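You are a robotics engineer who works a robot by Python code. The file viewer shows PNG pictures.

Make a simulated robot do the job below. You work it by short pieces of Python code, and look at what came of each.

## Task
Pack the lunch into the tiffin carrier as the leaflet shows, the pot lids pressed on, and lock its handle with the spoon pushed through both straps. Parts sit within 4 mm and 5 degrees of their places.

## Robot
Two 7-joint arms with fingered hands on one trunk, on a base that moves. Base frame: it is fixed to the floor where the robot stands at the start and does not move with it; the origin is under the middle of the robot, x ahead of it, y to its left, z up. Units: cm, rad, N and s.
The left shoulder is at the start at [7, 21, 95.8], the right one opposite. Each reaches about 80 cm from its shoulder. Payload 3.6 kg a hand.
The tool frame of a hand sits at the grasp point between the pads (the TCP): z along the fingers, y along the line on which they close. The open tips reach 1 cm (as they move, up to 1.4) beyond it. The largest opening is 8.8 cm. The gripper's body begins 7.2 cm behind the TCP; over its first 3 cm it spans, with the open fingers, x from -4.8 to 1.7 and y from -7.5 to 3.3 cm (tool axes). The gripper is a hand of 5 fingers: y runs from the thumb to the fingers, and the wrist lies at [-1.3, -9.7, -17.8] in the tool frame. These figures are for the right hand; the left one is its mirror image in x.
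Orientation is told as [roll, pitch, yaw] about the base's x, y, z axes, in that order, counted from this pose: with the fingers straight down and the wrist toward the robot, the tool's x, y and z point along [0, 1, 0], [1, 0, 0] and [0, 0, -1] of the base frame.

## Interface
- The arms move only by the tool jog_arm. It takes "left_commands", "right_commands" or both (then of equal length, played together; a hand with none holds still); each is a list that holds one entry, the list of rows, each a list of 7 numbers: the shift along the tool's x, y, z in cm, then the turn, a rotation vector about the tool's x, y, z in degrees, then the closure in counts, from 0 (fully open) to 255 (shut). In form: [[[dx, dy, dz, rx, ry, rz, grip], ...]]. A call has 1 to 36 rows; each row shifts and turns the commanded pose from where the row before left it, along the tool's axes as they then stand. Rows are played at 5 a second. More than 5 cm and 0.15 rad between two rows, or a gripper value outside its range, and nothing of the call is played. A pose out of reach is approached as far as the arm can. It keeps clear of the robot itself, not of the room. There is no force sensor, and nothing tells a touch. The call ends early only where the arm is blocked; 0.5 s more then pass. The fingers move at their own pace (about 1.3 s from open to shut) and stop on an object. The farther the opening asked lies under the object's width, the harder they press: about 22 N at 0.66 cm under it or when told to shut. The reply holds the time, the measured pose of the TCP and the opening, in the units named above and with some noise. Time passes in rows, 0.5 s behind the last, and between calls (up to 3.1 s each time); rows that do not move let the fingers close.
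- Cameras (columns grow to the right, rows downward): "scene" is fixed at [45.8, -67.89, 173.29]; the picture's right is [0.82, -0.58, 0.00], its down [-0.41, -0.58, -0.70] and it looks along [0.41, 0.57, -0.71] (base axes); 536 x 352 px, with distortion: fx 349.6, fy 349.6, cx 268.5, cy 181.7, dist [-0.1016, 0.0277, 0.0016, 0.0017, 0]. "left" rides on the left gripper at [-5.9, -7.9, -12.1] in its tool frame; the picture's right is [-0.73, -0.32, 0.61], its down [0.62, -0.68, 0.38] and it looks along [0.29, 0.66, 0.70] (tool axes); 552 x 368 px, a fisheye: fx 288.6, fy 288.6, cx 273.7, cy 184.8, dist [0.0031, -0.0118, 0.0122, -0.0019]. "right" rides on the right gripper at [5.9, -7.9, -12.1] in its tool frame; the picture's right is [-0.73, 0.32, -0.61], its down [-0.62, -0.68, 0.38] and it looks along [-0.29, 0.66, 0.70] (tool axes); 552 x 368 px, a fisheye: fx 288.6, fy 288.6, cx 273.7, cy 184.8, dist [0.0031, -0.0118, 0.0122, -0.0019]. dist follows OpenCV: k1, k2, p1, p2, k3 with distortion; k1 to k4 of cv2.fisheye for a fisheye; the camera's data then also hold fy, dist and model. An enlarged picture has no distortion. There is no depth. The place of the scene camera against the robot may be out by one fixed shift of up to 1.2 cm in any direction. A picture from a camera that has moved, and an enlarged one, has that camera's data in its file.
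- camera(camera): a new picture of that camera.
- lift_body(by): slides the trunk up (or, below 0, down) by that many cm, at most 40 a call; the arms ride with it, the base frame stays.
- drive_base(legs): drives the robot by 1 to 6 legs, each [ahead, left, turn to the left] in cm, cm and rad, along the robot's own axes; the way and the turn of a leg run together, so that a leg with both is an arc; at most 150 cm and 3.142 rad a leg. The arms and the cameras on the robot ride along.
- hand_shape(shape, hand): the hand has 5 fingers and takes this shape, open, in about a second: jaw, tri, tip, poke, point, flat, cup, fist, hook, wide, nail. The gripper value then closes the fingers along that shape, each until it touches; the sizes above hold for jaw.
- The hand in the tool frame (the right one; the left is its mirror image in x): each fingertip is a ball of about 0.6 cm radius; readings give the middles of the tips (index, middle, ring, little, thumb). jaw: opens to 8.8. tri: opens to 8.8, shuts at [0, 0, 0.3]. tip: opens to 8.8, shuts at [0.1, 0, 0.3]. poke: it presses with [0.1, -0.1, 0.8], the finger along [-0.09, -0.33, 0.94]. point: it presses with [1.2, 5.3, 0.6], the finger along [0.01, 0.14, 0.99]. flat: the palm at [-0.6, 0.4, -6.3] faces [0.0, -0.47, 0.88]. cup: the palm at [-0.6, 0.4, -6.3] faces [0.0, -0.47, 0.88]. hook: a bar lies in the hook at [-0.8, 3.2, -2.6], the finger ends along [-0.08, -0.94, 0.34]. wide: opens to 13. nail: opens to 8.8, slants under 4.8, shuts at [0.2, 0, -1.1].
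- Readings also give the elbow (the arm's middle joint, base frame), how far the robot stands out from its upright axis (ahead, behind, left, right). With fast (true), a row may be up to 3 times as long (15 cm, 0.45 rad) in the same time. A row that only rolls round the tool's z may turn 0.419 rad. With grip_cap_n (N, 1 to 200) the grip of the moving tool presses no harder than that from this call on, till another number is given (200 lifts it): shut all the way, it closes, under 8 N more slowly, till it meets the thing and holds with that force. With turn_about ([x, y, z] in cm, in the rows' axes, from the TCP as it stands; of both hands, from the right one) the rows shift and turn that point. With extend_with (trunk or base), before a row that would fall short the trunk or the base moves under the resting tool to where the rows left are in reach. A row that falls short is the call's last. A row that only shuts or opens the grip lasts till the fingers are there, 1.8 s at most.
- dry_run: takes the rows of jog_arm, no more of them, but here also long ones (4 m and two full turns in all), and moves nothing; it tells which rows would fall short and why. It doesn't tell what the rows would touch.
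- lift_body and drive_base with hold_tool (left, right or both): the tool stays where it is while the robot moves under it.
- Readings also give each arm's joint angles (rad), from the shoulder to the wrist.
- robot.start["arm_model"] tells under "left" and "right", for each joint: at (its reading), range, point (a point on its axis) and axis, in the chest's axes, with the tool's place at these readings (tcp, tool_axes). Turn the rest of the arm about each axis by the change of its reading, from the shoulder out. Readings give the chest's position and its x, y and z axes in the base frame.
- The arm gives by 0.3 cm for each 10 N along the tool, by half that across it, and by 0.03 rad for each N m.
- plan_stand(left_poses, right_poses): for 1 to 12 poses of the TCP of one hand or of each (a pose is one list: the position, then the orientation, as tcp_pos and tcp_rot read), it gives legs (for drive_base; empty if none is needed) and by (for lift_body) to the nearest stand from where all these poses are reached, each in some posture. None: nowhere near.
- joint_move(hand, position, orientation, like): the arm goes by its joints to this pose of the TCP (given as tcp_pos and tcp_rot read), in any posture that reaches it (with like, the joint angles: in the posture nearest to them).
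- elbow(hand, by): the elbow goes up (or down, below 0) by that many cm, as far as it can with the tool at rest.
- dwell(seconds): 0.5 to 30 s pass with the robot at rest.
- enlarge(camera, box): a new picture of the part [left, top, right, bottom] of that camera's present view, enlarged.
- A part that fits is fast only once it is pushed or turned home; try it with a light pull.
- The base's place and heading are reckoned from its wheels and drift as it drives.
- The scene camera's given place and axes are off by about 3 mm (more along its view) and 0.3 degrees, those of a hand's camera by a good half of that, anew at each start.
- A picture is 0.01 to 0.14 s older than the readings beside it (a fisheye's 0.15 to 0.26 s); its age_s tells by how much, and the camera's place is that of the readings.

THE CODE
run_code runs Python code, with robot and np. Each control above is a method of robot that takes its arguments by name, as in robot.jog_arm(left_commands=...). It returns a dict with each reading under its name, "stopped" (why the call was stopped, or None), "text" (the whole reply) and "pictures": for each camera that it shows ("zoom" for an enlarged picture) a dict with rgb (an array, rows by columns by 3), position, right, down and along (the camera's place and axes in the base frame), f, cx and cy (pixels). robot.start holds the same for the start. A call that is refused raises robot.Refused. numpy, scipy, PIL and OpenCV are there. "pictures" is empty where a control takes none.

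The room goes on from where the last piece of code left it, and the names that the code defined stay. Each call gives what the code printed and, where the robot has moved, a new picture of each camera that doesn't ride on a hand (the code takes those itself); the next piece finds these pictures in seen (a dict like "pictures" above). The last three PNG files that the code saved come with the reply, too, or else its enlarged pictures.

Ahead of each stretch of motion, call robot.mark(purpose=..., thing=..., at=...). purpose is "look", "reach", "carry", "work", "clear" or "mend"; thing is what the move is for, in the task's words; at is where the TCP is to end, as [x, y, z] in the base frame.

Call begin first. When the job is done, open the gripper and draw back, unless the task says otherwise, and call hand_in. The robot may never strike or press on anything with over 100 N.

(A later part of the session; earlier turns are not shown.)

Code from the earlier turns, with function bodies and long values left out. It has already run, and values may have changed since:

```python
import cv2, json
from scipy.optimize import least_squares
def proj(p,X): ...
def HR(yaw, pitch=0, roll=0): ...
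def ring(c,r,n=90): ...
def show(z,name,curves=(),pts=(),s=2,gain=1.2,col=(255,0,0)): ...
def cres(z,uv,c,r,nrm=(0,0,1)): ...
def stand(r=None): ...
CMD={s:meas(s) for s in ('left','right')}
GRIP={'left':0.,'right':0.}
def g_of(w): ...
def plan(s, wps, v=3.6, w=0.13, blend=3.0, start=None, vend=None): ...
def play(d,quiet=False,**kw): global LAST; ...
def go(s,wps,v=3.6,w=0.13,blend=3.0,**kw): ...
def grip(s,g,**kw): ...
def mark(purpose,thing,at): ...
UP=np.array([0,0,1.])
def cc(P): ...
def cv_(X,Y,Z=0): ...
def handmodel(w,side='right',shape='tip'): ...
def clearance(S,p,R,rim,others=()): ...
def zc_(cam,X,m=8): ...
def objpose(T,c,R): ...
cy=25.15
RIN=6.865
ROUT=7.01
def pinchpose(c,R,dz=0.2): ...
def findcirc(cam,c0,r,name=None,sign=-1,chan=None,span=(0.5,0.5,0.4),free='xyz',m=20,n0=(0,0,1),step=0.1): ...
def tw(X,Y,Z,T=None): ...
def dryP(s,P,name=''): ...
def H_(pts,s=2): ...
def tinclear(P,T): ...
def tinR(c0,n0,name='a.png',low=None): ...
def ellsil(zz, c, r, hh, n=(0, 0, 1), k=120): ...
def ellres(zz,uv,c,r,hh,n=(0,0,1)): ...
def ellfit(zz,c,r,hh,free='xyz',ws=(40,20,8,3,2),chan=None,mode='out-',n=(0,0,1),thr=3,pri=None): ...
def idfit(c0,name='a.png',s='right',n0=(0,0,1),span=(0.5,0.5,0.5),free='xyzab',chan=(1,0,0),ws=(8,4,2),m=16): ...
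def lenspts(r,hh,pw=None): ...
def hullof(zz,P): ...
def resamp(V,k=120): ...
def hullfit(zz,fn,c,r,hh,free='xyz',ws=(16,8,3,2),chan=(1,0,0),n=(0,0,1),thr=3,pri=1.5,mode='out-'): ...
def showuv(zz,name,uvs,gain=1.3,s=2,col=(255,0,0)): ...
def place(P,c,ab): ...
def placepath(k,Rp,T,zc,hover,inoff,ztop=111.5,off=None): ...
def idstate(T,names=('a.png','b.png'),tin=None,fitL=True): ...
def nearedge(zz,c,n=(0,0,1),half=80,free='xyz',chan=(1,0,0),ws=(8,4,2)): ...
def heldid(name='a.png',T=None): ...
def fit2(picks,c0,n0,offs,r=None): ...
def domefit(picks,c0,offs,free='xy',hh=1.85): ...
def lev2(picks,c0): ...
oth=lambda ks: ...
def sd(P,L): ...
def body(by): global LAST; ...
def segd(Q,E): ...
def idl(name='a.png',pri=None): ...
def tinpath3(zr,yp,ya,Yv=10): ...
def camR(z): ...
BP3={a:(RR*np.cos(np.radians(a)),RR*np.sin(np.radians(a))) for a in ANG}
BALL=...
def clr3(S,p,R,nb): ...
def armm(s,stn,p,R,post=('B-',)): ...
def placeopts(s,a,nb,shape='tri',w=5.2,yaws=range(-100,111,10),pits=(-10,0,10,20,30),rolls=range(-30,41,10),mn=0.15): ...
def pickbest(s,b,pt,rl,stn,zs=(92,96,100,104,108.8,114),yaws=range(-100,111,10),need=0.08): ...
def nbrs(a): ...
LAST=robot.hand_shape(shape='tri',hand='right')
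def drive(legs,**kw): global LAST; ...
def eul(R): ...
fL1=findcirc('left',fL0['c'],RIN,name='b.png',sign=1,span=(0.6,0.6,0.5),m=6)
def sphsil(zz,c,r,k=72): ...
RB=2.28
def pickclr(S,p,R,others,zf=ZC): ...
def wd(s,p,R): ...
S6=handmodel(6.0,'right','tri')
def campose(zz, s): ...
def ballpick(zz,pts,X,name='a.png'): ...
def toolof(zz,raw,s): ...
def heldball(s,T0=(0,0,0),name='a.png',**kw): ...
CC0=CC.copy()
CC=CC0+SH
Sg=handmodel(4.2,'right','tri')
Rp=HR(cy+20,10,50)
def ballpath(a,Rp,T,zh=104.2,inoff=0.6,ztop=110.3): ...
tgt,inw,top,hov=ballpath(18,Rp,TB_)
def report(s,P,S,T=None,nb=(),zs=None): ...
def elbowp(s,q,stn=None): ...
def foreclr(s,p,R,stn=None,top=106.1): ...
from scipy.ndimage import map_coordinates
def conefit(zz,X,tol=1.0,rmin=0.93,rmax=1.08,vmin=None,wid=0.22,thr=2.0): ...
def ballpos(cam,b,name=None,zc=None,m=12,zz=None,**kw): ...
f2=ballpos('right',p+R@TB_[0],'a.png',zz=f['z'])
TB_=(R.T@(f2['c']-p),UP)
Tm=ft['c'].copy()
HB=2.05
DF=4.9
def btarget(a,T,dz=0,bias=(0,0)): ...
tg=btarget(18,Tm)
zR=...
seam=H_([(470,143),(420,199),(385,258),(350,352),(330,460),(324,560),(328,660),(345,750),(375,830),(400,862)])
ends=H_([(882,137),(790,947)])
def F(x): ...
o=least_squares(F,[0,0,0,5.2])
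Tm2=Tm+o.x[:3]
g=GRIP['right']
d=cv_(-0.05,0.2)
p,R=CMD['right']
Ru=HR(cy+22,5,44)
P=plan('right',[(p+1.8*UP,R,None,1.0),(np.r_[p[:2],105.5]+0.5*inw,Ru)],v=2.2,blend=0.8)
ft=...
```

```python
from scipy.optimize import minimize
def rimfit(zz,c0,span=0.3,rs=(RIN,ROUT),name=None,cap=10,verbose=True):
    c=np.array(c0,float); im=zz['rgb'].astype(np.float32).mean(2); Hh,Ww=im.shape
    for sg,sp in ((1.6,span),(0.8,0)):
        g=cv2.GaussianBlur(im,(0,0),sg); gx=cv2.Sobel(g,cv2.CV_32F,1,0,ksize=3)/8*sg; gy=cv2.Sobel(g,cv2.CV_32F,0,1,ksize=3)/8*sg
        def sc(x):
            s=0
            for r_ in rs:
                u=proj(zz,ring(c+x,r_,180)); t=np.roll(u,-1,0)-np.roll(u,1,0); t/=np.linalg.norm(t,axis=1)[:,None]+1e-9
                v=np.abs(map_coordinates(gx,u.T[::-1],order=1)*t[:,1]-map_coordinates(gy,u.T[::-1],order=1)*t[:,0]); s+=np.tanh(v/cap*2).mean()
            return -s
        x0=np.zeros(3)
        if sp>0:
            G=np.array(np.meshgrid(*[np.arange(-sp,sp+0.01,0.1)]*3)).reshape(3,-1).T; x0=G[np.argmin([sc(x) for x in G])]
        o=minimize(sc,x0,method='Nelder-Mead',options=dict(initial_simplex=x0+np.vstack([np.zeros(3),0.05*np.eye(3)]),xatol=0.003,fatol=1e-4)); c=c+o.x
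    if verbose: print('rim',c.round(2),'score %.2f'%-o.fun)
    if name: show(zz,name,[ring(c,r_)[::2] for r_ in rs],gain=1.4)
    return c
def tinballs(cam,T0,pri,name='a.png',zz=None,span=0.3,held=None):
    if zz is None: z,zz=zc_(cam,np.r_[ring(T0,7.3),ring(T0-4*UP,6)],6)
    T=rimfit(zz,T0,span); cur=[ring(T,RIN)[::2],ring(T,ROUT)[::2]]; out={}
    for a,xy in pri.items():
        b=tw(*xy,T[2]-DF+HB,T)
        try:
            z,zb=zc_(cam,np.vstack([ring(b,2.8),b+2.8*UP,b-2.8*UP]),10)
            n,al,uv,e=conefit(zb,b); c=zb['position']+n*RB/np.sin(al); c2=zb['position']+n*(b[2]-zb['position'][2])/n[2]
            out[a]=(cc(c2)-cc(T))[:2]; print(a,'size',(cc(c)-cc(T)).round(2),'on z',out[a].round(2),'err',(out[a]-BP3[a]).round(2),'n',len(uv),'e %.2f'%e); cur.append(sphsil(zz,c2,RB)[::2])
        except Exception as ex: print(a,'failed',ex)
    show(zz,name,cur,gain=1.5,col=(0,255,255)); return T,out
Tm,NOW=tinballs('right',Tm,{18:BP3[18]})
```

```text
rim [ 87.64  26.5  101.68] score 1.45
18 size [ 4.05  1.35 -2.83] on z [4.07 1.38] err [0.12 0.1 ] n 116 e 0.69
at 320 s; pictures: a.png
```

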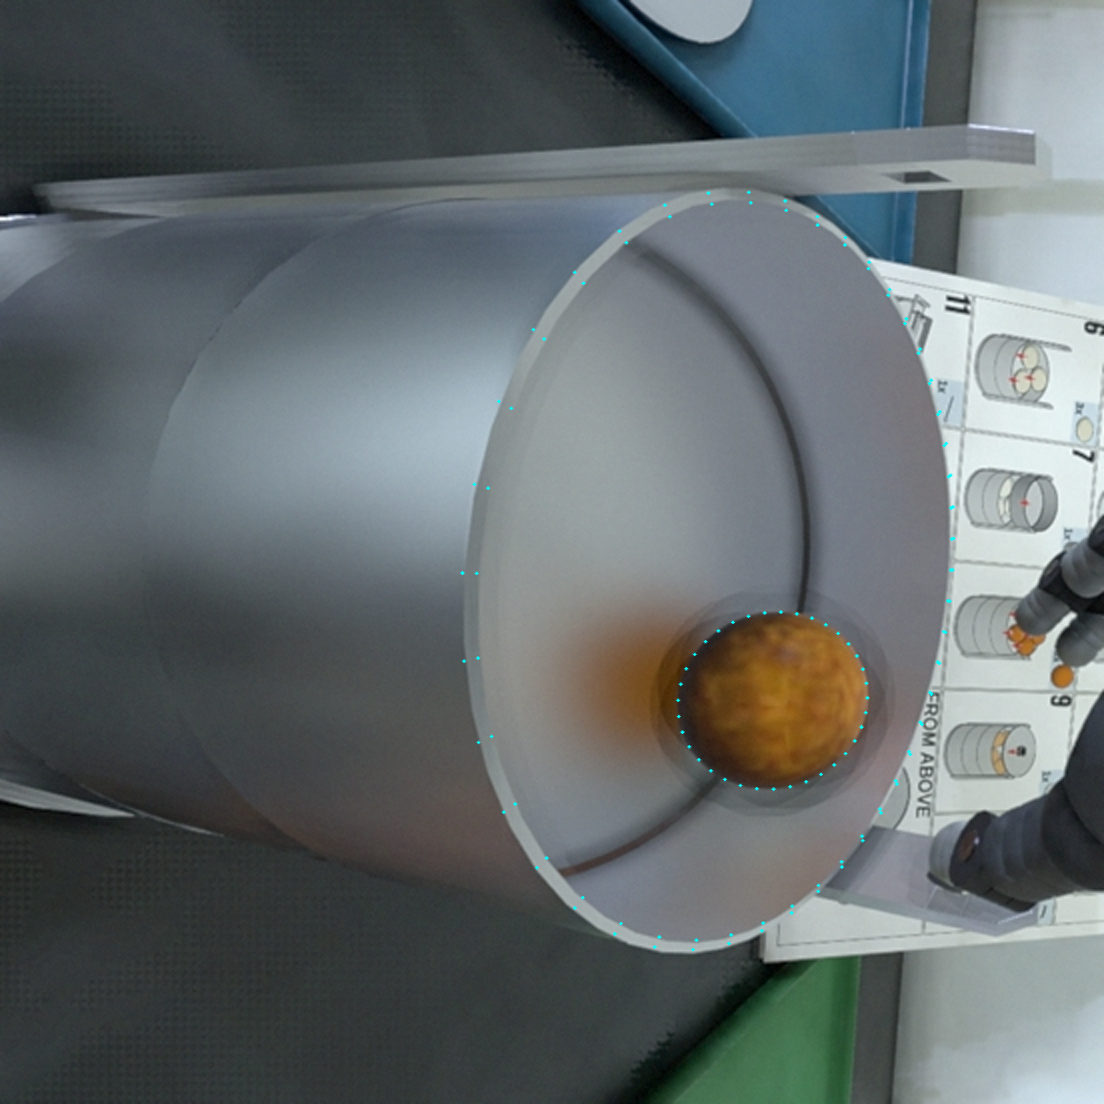

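```python
st=stand(); T3=np.array([87.6,26.42,101.55]); CC=np.array([87.5,26.35,0]) if len(CC)==3 else CC; ZB3=T3[2]-DF+HB; print(CC,CC0)
def clr3(S,p,R,nb):
    c=clearance(S,p,R,T3[2]); P=p+S[:,:3]@R.T
    o=min([(np.linalg.norm(P-tw(*NOW.get(a,BP3[a]),ZB3,T3),axis=1)-S[:,3]).min()-RB for a in nb]+[9])
    return c['strap'][0],c['wall'][0],o,(P[:,2]-S[:,3]).min()-(T3[2]-DF)
def pickyaw(b,pt,rl,s='right',yaws=range(-100,111,5),dz=0.0):
    return min([(wd(s,pinchpose(b,HR(y,pt,rl),dz),HR(y,pt,rl)),y) for y in yaws])
for a,nb,ys,rs in [(90,[18],range(90,116,5),range(20,46,5)),(234,[306],range(30,61,5),range(-35,-4,5))]:
    L=placeopts('right',a,nb,'tri',4.9,ys,(-15,-10,-5,0,5),rs,mn=0.05); L.sort(key=lambda x:-x[0])
    for m,yw,pt,rl,p,R in L[:10]:
        print(a,'%.2f(%+d,%d,%d) a%.2f'%(m,yw,pt,rl,armm('right',st,p,R)),np.round(clr3(handmodel(4.9,'right','tri'),p,R,nb),2),['%.1f@%d'%pickyaw(BALL[i],pt,rl) for i in (2,4)])
```

```text
[87.5  26.35  0.  ] [87.21 26.16  0.  ]
90 0.29(+105,-10,35) a0.59 [1.55 0.37 0.29 0.42] ['59.6@35', '59.8@25']
90 0.28(+105,-5,30) a0.54 [1.4  0.31 0.28 0.71] ['59.7@25', '59.9@15']
90 0.20(+110,-10,30) a0.45 [1.98 0.2  0.67 0.45] ['60.8@30', '61.0@20']
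90 0.19(+110,-10,35) a0.54 [1.37 0.19 0.51 0.42] ['59.6@35', '59.8@25']
90 0.18(+110,-5,30) a0.52 [1.35 0.18 0.53 0.71] ['59.7@25', '59.9@15']
90 0.18(+110,-10,40) a0.55 [0.69 0.18 0.32 0.39] ['58.4@40', '58.6@25']
90 0.17(+110,-5,35) a0.60 [0.79 0.17 0.37 0.68] ['58.6@30', '58.8@20']
90 0.17(+105,-15,35) a0.60 [2.31 0.22 0.46 0.17] ['60.5@40', '60.6@30']
90 0.17(+110,-15,35) a0.61 [2.05 0.22 0.66 0.17] ['60.5@40', '60.6@30']
90 0.16(+105,0,25) a0.53 [1.3  0.16 0.3  1.02] ['59.4@15', '59.6@5']
234 0.59(+40,-10,-10) a0.45 [1.31 0.63 0.82 0.59] ['63.4@-50', '63.5@-65']
234 0.57(+40,-5,-15) a0.51 [1.61 0.57 0.65 0.79] ['61.1@-55', '61.2@-65']
234 0.56(+45,-10,-10) a0.46 [1.06 0.66 0.57 0.59] ['63.4@-50', '63.5@-65']
234 0.55(+40,-10,-5) a0.42 [1.13 0.55 0.87 0.66] ['64.2@-40', '64.4@-55']
234 0.54(+40,-5,-20) a0.52 [1.71 0.63 0.54 0.72] ['60.1@-60', '60.3@-70']
234 0.53(+40,-10,-15) a0.50 [1.48 0.66 0.77 0.53] ['62.4@-60', '62.5@-70']
234 0.52(+45,-10,-15) a0.49 [1.23 0.84 0.52 0.53] ['62.4@-60', '62.5@-70']
234 0.52(+45,-5,-5) a0.51 [1.04 0.52 0.53 0.92] ['62.6@-35', '62.8@-50']
234 0.49(+45,-5,-10) a0.53 [1.2  0.66 0.49 0.85] ['61.9@-45', '62.1@-60']
234 0.48(+35,-10,-15) a0.50 [1.76 0.48 0.78 0.53] ['62.4@-60', '62.5@-70']
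at 320 s; pictures: none, as the robot has not moved
```

```python
for i,pt,rl in [(4,-3,35),(2,-3,35),(2,0,-23),(4,0,-23)]:
    d,y=pickyaw(BALL[i],pt,rl); R=HR(y,pt,rl); print(i,pt,rl,y,round(d,1),pickclr(S6,pinchpose(BALL[i],R,0),R,[BALL[6-i]]))
Rk=HR(22,-3,35); pk=pinchpose(BALL[4],Rk,-0.05); off=-3.5*Rk[:,2]+2.8*UP
p,R=CMD['right']
W=[(np.r_[p[:2],109.5],HR(cy+24,2,40)),(np.array([105,5,109.]),HR(42,0,38),g_of(5.8)),(np.array([113,-24,100.]),HR(28,-3,35)),(pk+off,Rk)]
P=plan('right',W,blend=[2.5,8,8]); report('right',P[:12],handmodel(5.8,'right','tri'))
if dryP('right',P+plan('right',[(pk,Rk)],start=P[-1][:2],v=2)):
    mark('reach','second ball',pk)
    play({'right':P})
    f=ballpos('right',BALL[4],'a.png',m=25); print('in tool',Rk.T@(f['c']-CMD['right'][0]),'want',Rk.T@(BALL[4]-CMD['right'][0]))
```

```text
4 -3 35 15 58.4 floor 0.63(0) cam 7.83 balls 8.09 wall 10.85 tray 6.26(6)
2 -3 35 30 58.2 floor 0.63(0) cam 7.43 balls 9.00 wall 4.06 tray 0.27(2)
2 0 -23 -55 58.4 floor 0.83(0) cam 14.04 balls 6.81 wall 5.29 tray 1.07(1)
4 0 -23 -70 58.5 floor 0.83(0) cam 14.44 balls 9.00 wall 13.16 tray 6.28(2)
[  3.6   1.4 106.6] strap 1.7 wall 4.2 nb 9.0 ball 1.4 d 37 [0.13]
[  3.9   1.5 108.9] strap 2.7 wall 6.4 nb 9.0 ball 2.0 d 39 [0.16]
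[  7.    2.2 109.4] strap 2.8 wall 6.8 nb 9.0 ball 1.2 d 39 [0.14]
[ 10.4   3.  109.4] strap 4.7 wall 7.6 nb 9.0 ball 2.4 d 39 [0.1]
[ 13.9   3.8 109.3] strap 7.0 wall 9.5 nb 9.0 ball 5.2 d 38 [0.15]
[ 17.3   4.6 109.2] strap 8.6 wall 11.9 nb 9.0 ball 8.4 d 39 [0.21]
[ 20.7   5.3 109.1] strap 9.9 wall 13.1 nb 9.0 ball 11.7 d 39 [0.16]
[ 24.1   5.8 108.8] strap 10.7 wall 14.2 nb 9.0 ball 15.1 d 39 [0.15]
[ 27.6   6.  108.3] strap 12.2 wall 15.5 nb 9.0 ball 18.4 d 40 [0.22]
[ 31.    5.9 107.6] strap 14.2 wall 17.2 nb 9.0 ball 21.6 d 40 [0.21]
[ 34.3   5.5 106.7] strap 16.4 wall 19.1 nb 9.0 ball 24.8 d 40 [0.14]
[ 37.6   4.9 105.7] strap 18.9 wall 21.2 nb 9.0 ball 28.0 d 40 [0.18]
dry  every row is in reach
t 325.8 stopped None chest [49.92, 14.54, 98.97]
  right [121.88, -37.93, 92.48] [-34.8, 3.1, 22.2] w 6.0 q [2.03, 1.06, -2.08, 0.78, 1.64, -0.85, -0.68] elb [81.66, -26.57, 105.42]
  lag [ 0.15  0.06 -0.24] [0.12 0.15 0.22]
right by size [122.2  -39.93  87.38] on z [122.47 -40.15  87.1 ] n 134 e 0.41
in tool [ 1.45 -0.01  5.52] want [1.6  0.15 5.74]
at 326 s; pictures: scene, a.png
```

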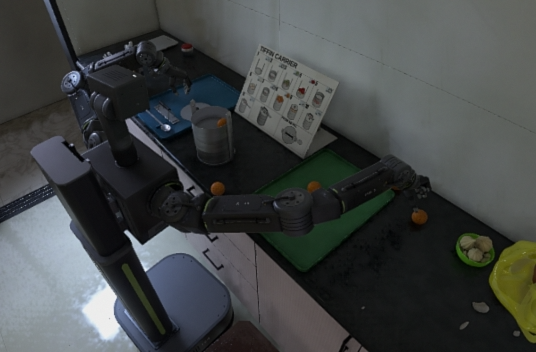

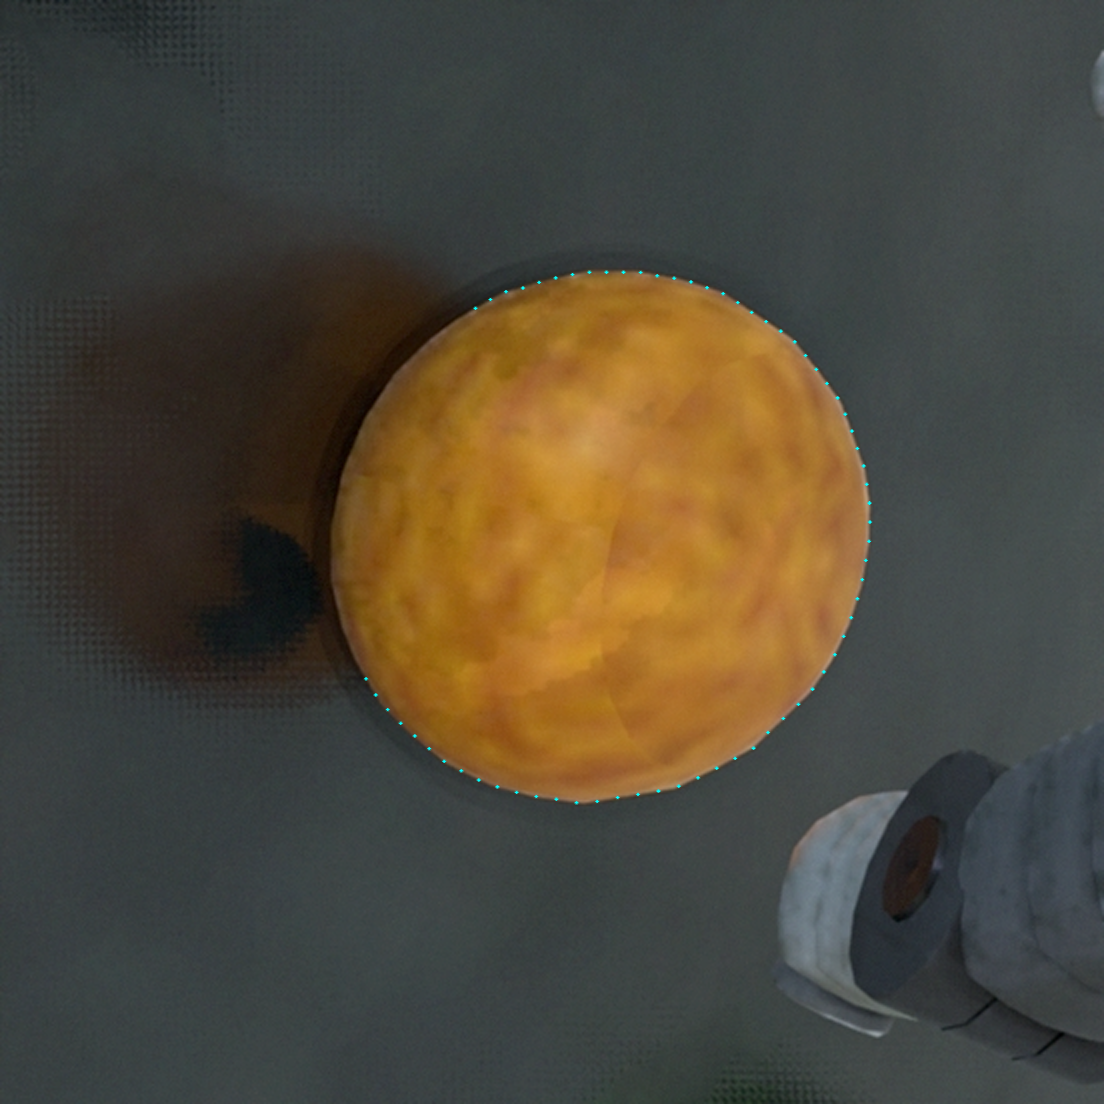

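```python
def pickball(s,c,Rk,off,what,dest,lift,gw=3.55,dz=0.0,tol=(0.3,0.35,0.35)):
    pk=pinchpose(c,Rk,dz); P=plan(s,[(pk+0.3*off,Rk,None,1.4),(pk,Rk,None,0.7)],v=1.8,blend=0.5)
    if not dryP(s,P): return
    mark('reach',what,pk); play({s:P})
    f=ballpos(s,c,'a.png',m=25); t=Rk.T@(f['c']-CMD[s][0]); print('in tool',t.round(2))
    if (np.abs(t-[0,0,dz])>tol).any(): print('not centred'); return
    return closelift(s,what,dest,lift,gw,t)
def closelift(s,what,dest,lift,gw,t):
    grip(s,g_of(gw),grip_cap_n=4,quiet=True); print('closed',LAST[s+'_grip_width'])
    p,R=CMD[s]; mark('carry',what,dest)
    go(s,[(p+0.3*np.array(lift),R),(p+lift,R)],v=1.6,blend=0.5); print(LAST[s+'_fingertips'])
    p,R=CMD[s]; f=ballpos(s,p+R@t,'b.png',m=25); t=R.T@(f['c']-p); print('held',t.round(2)); return (t,UP)
TB_=pickball('right',f['c']-0.05*UP,Rk,off,'second ball',tw(*BP3[90],ZB3,T3),[-1.2,1,3.5])
```

```text
dry  every row is in reach
t 327.5 stopped None chest [49.91, 14.54, 98.97]
  right [122.01, -40.07, 87.34] [-34.9, 3.0, 22.2] w 6.0 q [1.87, 1.06, -2.02, 0.69, 1.71, -0.75, -0.77] elb [81.88, -26.5, 102.9]
  lag [-0.19 -0.14  0.01] [0.11 0.02 0.23]
right by size [122.43 -39.88  87.02] on z [121.95 -39.55  87.33] n 78 e 0.72
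in tool [0.14 0.25 0.26]
closed 3.74
t 330.3 stopped None chest [49.8, 14.48, 99.1]
  right [120.75, -39.04, 90.72] [-35.0, 3.0, 22.2] w 3.74 q [2.02, 1.11, -2.08, 0.84, 1.61, -0.82, -0.67] elb [80.55, -27.57, 104.46]
  lag [-0.25 -0.11 -0.11] [0.03 0.05 0.23]
[[0.8, 2.38, 0.27], [-0.77, 2.34, 0.3], [-2.09, -0.43, -5.2], [-3.18, -0.58, -5.63], [0.02, -2.78, 0.19]]
right by size [120.99 -38.84  90.51] on z [120.97 -38.83  90.52] n 113 e 0.70
held [0.26 0.04 0.2 ]
at 330 s; pictures: scene, a.png, b.png
```

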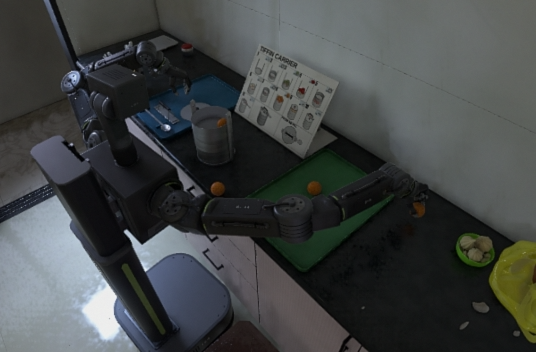

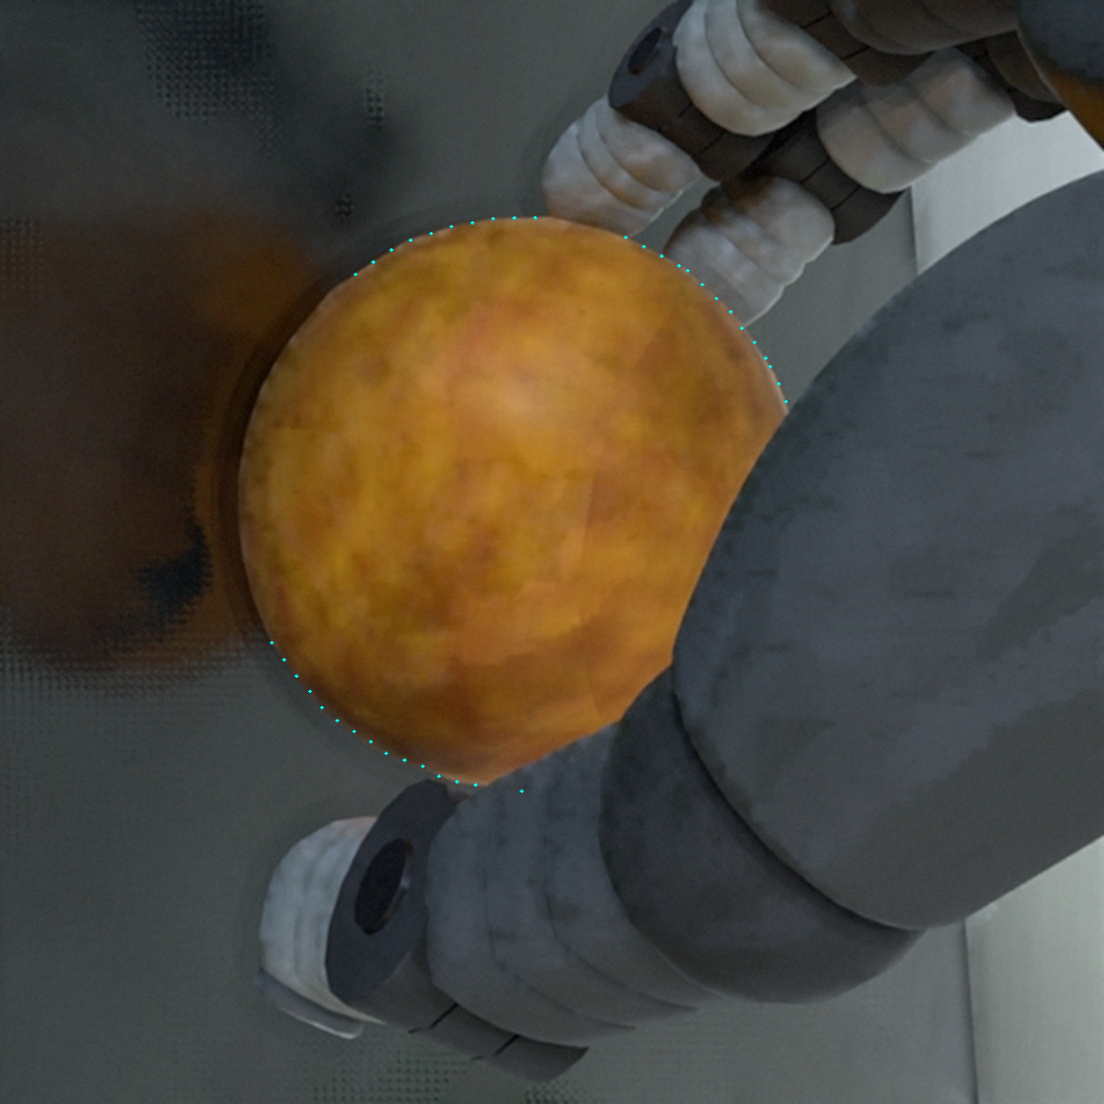

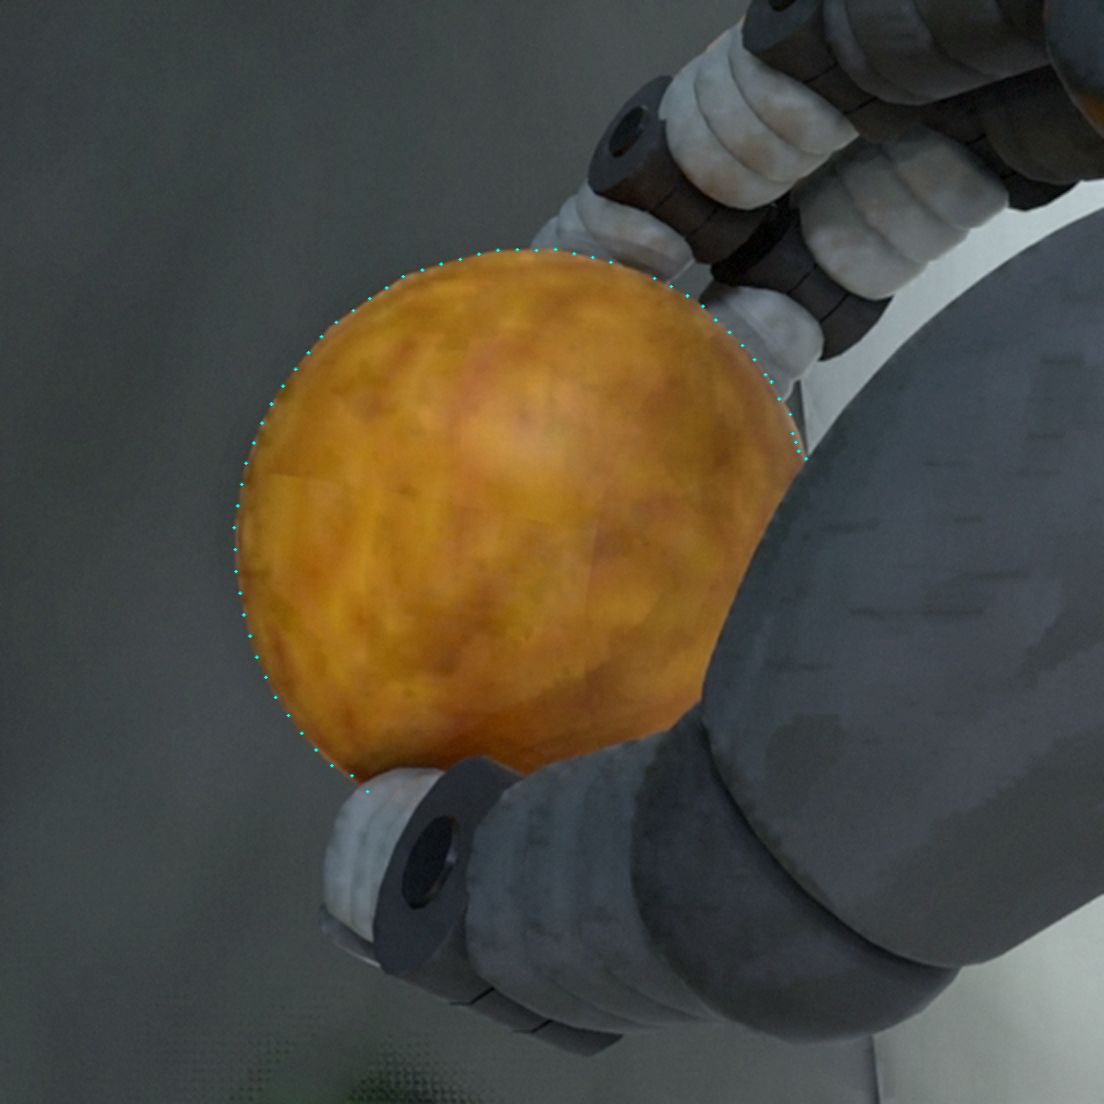

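```python
Rp=HR(cy+105,-6,32); tgt,inw,top,hov=ballpath(90,Rp,TB_,zh=104.2,inoff=0.5,ztop=109)
W=[(np.array([112,-18,101.]),HR(45,-3,35)),(np.array([104,12,109.]),HR(90,-5,33)),(top,Rp),(hov,Rp,None,2)]
P=plan('right',W,v=3.2,w=0.135,blend=[8,6,2.5]); report('right',P[10:],Sg,TB_,[18])
print(foreclr('right',objpose(TB_,tgt,Rp),Rp))
print(np.round(clr3(handmodel(4.9,'right','tri'),objpose(TB_,tgt,Rp),Rp,[18]),2))
ok=dryP('right',P+plan('right',[(objpose(TB_,tgt,Rp),Rp)],start=P[-1][:2],v=2))
def hoverlook(s,T,pri,T0=None):
    p,R=CMD[s]; f=ballpos(s,p+R@T[0],'b.png',m=25); t=R.T@(f['c']-p)
    Tm,out=tinballs(s,T3 if T0 is None else T0,pri,span=0.4); print('held',t.round(2),'ball-tin',(cc(f['c'])-cc(Tm)).round(2)); return (t,UP),Tm,out
if ok:
    play({'right':P}); TB_,Tm,out=hoverlook('right',TB_,NOW)
```

```text
[ 43.9   4.5 102.7] strap 28.8 wall 30.4 nb 9.0 ball 34.0 d 43 [0.28]
[ 40.9   5.1 103.5] strap 27.1 wall 28.8 nb 9.0 ball 31.1 d 42 [0.27]
[ 37.9   5.6 104.3] strap 24.8 wall 26.3 nb 9.0 ball 28.2 d 42 [0.26]
[ 34.9   6.2 105.1] strap 22.1 wall 23.9 nb 9.0 ball 25.3 d 42 [0.25]
[ 31.9   6.7 105.9] strap 19.5 wall 21.5 nb 9.0 ball 22.5 d 42 [0.32]
[ 28.9   7.2 106.7] strap 17.1 wall 19.3 nb 9.0 ball 19.7 d 43 [0.38]
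[ 25.8   7.8 107.5] strap 14.8 wall 17.0 nb 9.0 ball 17.0 d 43 [0.4]
[ 22.8   8.2 108.2] strap 12.7 wall 14.9 nb 9.0 ball 14.4 d 43 [0.39]
[ 19.7   8.2 108.7] strap 10.5 wall 12.8 nb 9.0 ball 11.8 d 44 [0.38]
[ 16.6   7.9 109. ] strap 8.2 wall 10.6 nb 9.0 ball 9.1 d 44 [0.37]
[ 13.5   7.2 109.1] strap 6.3 wall 8.5 nb 9.0 ball 6.5 d 44 [0.37]
[ 10.4   6.5 109.1] strap 5.1 wall 6.8 nb 8.6 ball 4.3 d 44 [0.39]
[  7.4   5.7 109.2] strap 4.9 wall 6.2 nb 7.6 ball 3.0 d 44 [0.37]
[  4.3   5.  109.2] strap 4.9 wall 6.6 nb 7.5 ball 3.3 d 44 [0.35]
[  1.3   4.2 109.2] strap 5.5 wall 7.0 nb 8.2 ball 4.9 d 45 [0.35]
[ -0.    3.9 107.3] strap 4.2 wall 5.3 nb 6.6 ball 5.5 d 44 [0.38]
[ -0.    3.9 105.4] strap 3.6 wall 3.6 nb 4.8 ball 5.4 d 43 [0.42]
[ -0.    3.9 104.5] strap 3.3 wall 2.8 nb 4.0 ball 5.4 d 42 [0.44]
['75B+ m0.14 f9.6 z103', '75B- m0.14 f9.6 z103', '90B+ m0.35 f9.8 z108', '90B- m0.35 f9.8 z108', '105B+ m0.55 f9.8 z113', '105B- m0.55 f9.8 z113', '119B+ m0.64 f9.8 z118', '119B- m0.47 f9.8 z118', '135B+ m0.40 f9.8 z122', '135B- m0.08 f9.8 z122', '150B+ m0.19 f9.8 z125', '165B+ m0.00 f9.8 z128', '165B- m0.00 f9.8 z128']
[1.63 0.28 0.52 0.96]
dry  every row is in reach
t 337.0 stopped None chest [49.8, 14.74, 99.08]
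  right [91.03, 28.1, 104.53] [-32.1, 6.1, 130.2] w 3.68 q [2.18, 0.5, -1.58, 1.78, 2.21, -0.98, -0.98] elb [85.82, -11.7, 115.22]
  lag [0.04 0.06 0.02] [-0.04 -0.15  0.09]
right by size [ 90.91  27.87 104.1 ] on z [ 90.87  27.72 104.2 ] n 109 e 0.52
rim [ 87.28  26.3  101.39] score 1.26
18 size [ 4.06  1.44 -2.92] on z [4.09 1.41] err [0.14 0.12] n 88 e 0.63
held [ 0.36 -0.03  0.27] ball-tin [0.12 3.96 2.7 ]
at 337 s; pictures: scene, b.png, a.png
```

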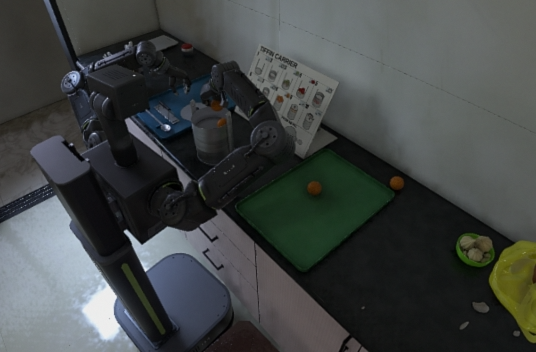

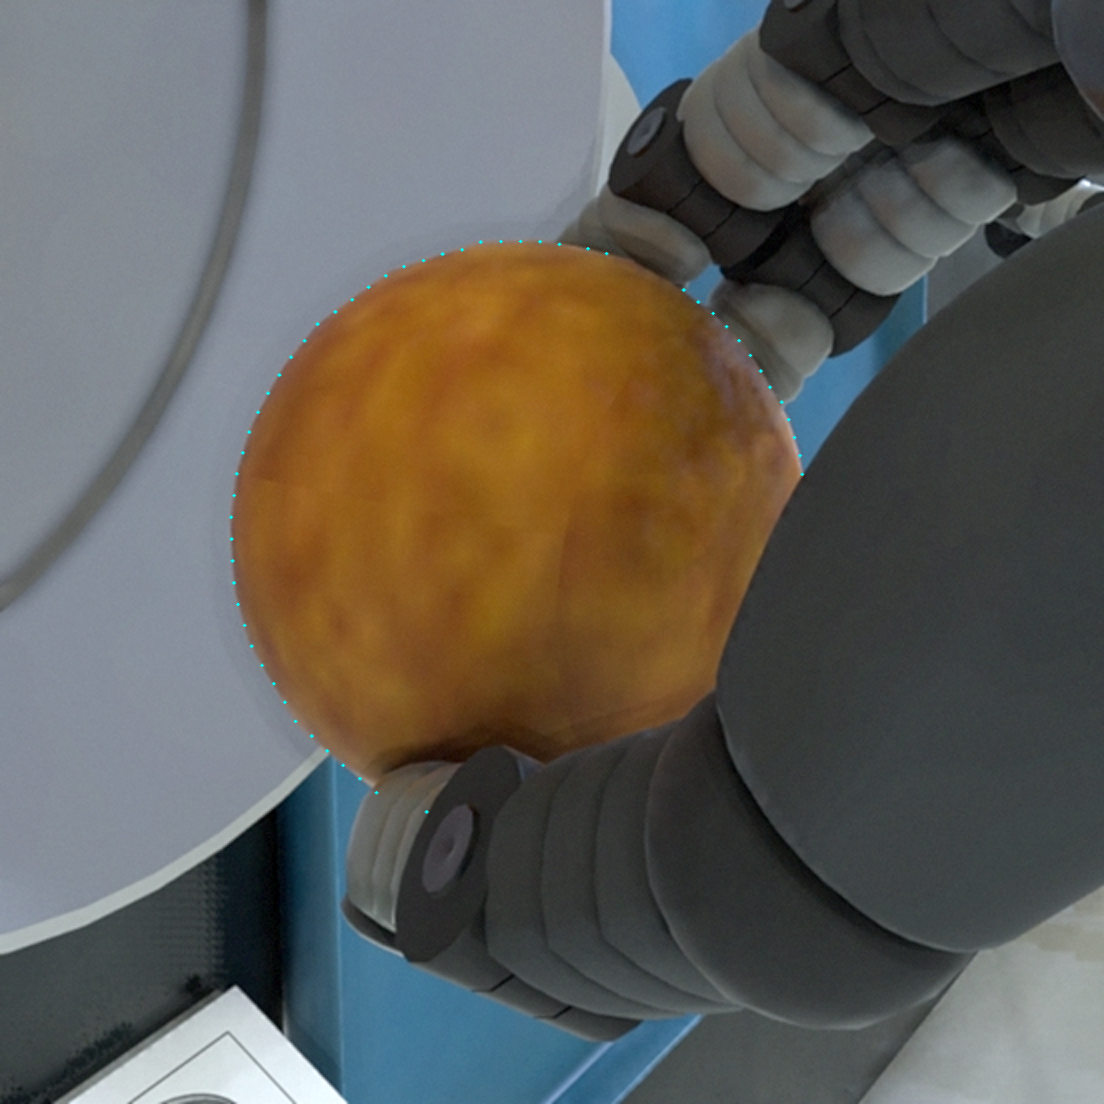

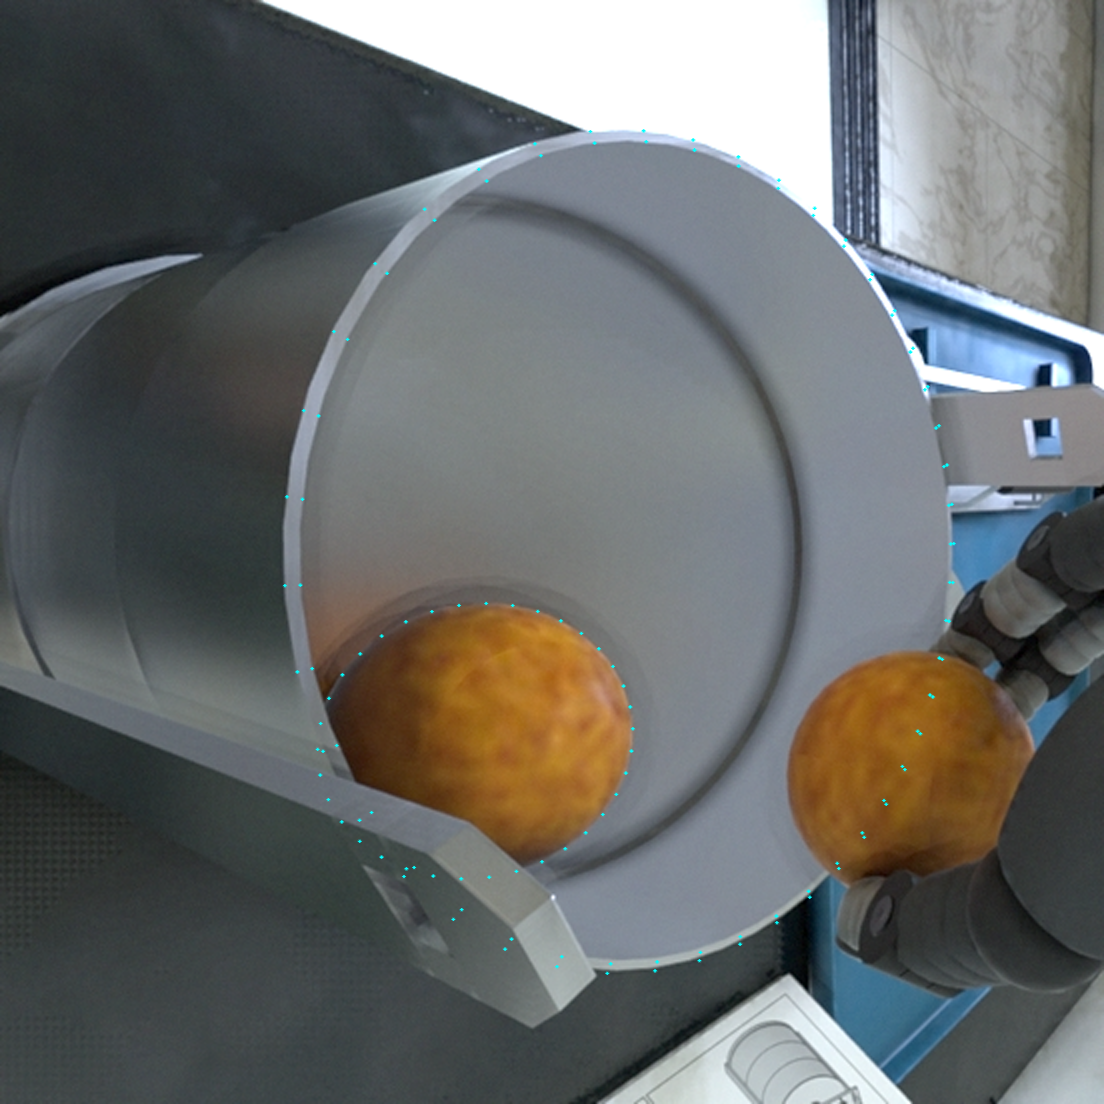

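```python
NOW[18]=np.array([4.08,1.39])
bias=(0.06,-0.08); tg=btarget(90,Tm,bias=bias)
Tk=T3; T3=Tm.copy(); ZB3=T3[2]-DF+HB; CCk=CC.copy(); CC=np.r_[Tm[:2],0]
print(np.round(clr3(handmodel(4.9,'right','tri'),objpose(TB_,tg,Rp),Rp,[18]),2))
T3=Tk; CC=CCk; ZB3=T3[2]-DF+HB
P=plan('right',[(objpose(TB_,tg+2.6*UP+0.35*inw+cv_(-0.25,0),Rp),Rp),(objpose(TB_,tg+0.4*UP,Rp),Rp,None,0.7)],v=1.5,blend=0.8)
if dryP('right',P):
    play({'right':P}); TB_,Tm,out=hoverlook('right',TB_,{},Tm)
```

```text
[1.58 0.43 0.54 1.06]
dry  every row is in reach
t 338.6 stopped None chest [49.87, 14.77, 99.06]
  right [91.03, 28.1, 99.44] [-32.1, 6.1, 130.1] w 3.68 q [2.12, 0.53, -1.65, 1.9, 2.11, -0.87, -0.93] elb [86.64, -12.68, 113.72]
  lag [-0.04 -0.04  0.08] [-0.04 -0.15 -0.02]
right by size [90.98 27.99 98.94] on z [90.98 27.98 98.94] n 63 e 0.57
rim [ 87.33  26.61 100.97] score 1.05
held [ 0.36 -0.02  0.27] ball-tin [ 0.31  3.89 -2.03]
at 339 s; pictures: scene, b.png, a.png
```

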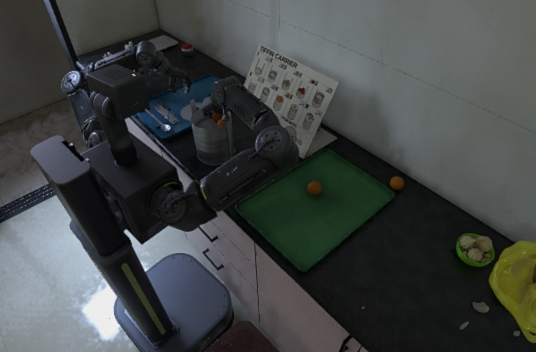

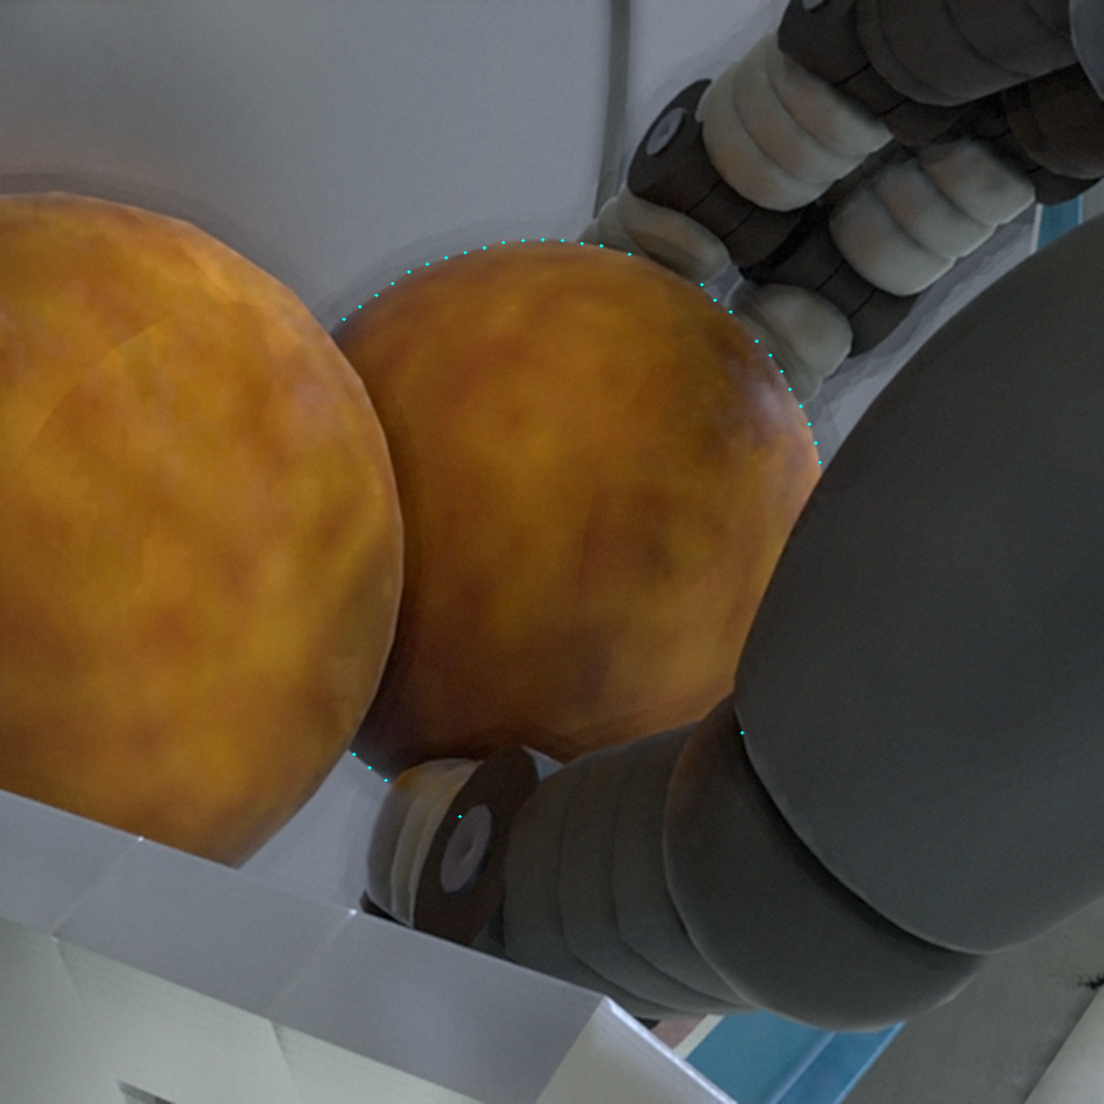

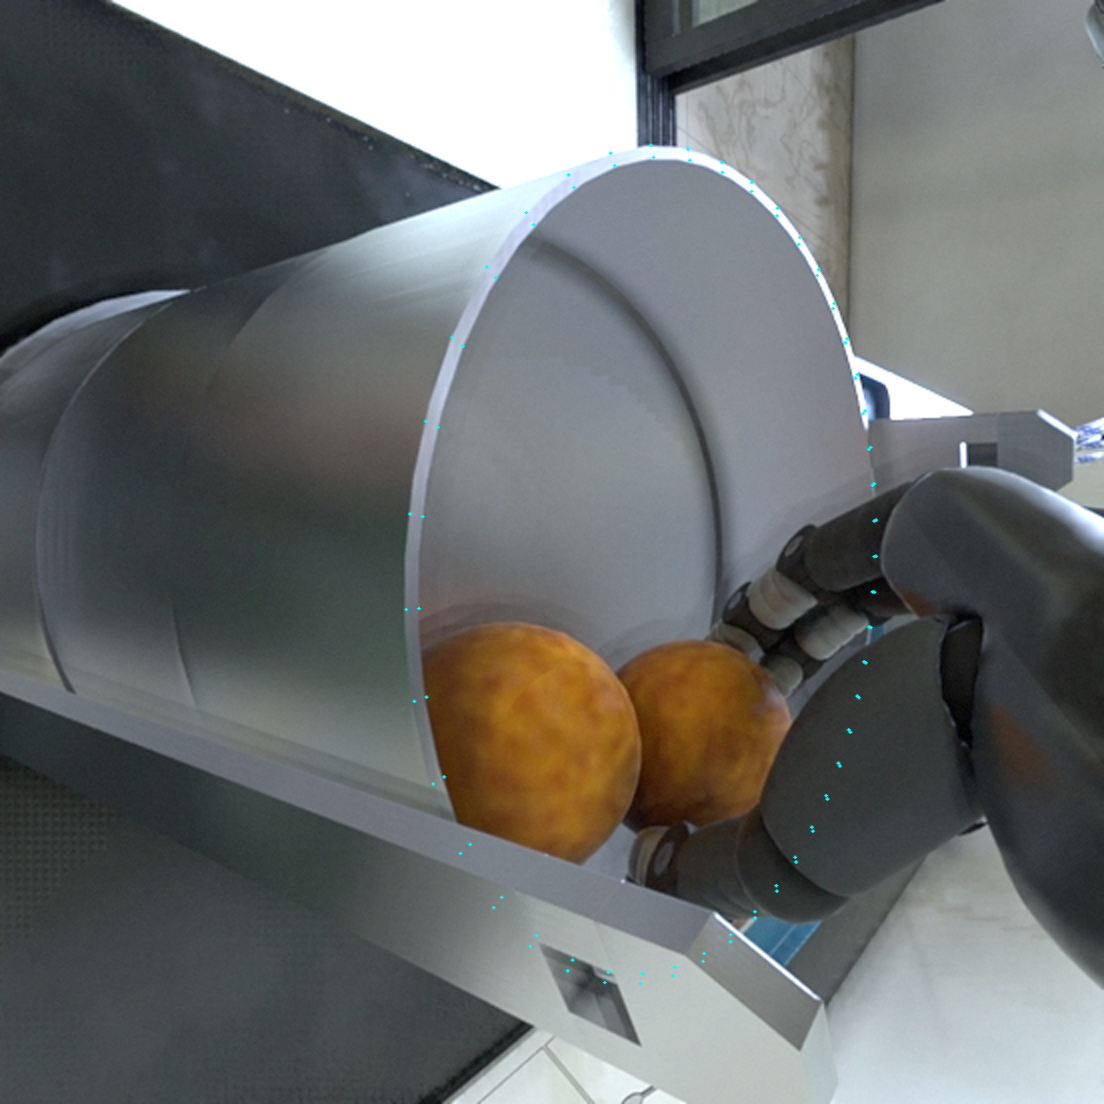

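```python
p,R=CMD['right']; cb=p+R@TB_[0]
fn=ballpos('right',tw(*NOW[18],Tm[2]+0.2-DF+HB,Tm+[0,-0.15,0]),'a.png',m=10,wid=0.15)
Tn_=fn['c']-cv_(*NOW[18],-2.87); print(Tn_,'ball-tin',cc(cb)-cc(Tn_))
z,zz=zc_('right',np.r_[ring(Tm,7.3),ring(Tm-4*UP,6)],6)
for T0 in (Tn_,np.array([87.28,26.3,101.25])):
    T=rimfit(zz,T0,0.1,rs=(RIN,7.05),name='b.png'); print(cc(cb)-cc(T))
```

```text
right by size [90.45 23.51 98.14] on z [90.38 23.35 98.32] n 35 e 0.59
[ 87.46  26.62 101.01] ball-tin [ 0.26  3.77 -2.07]
rim [ 87.36  26.64 100.95] score 1.02
[ 0.32  3.85 -2.01]
rim [ 87.42  26.31 101.13] score 0.72
[ 0.    3.94 -2.2 ]
at 339 s; pictures: a.png, b.png
```

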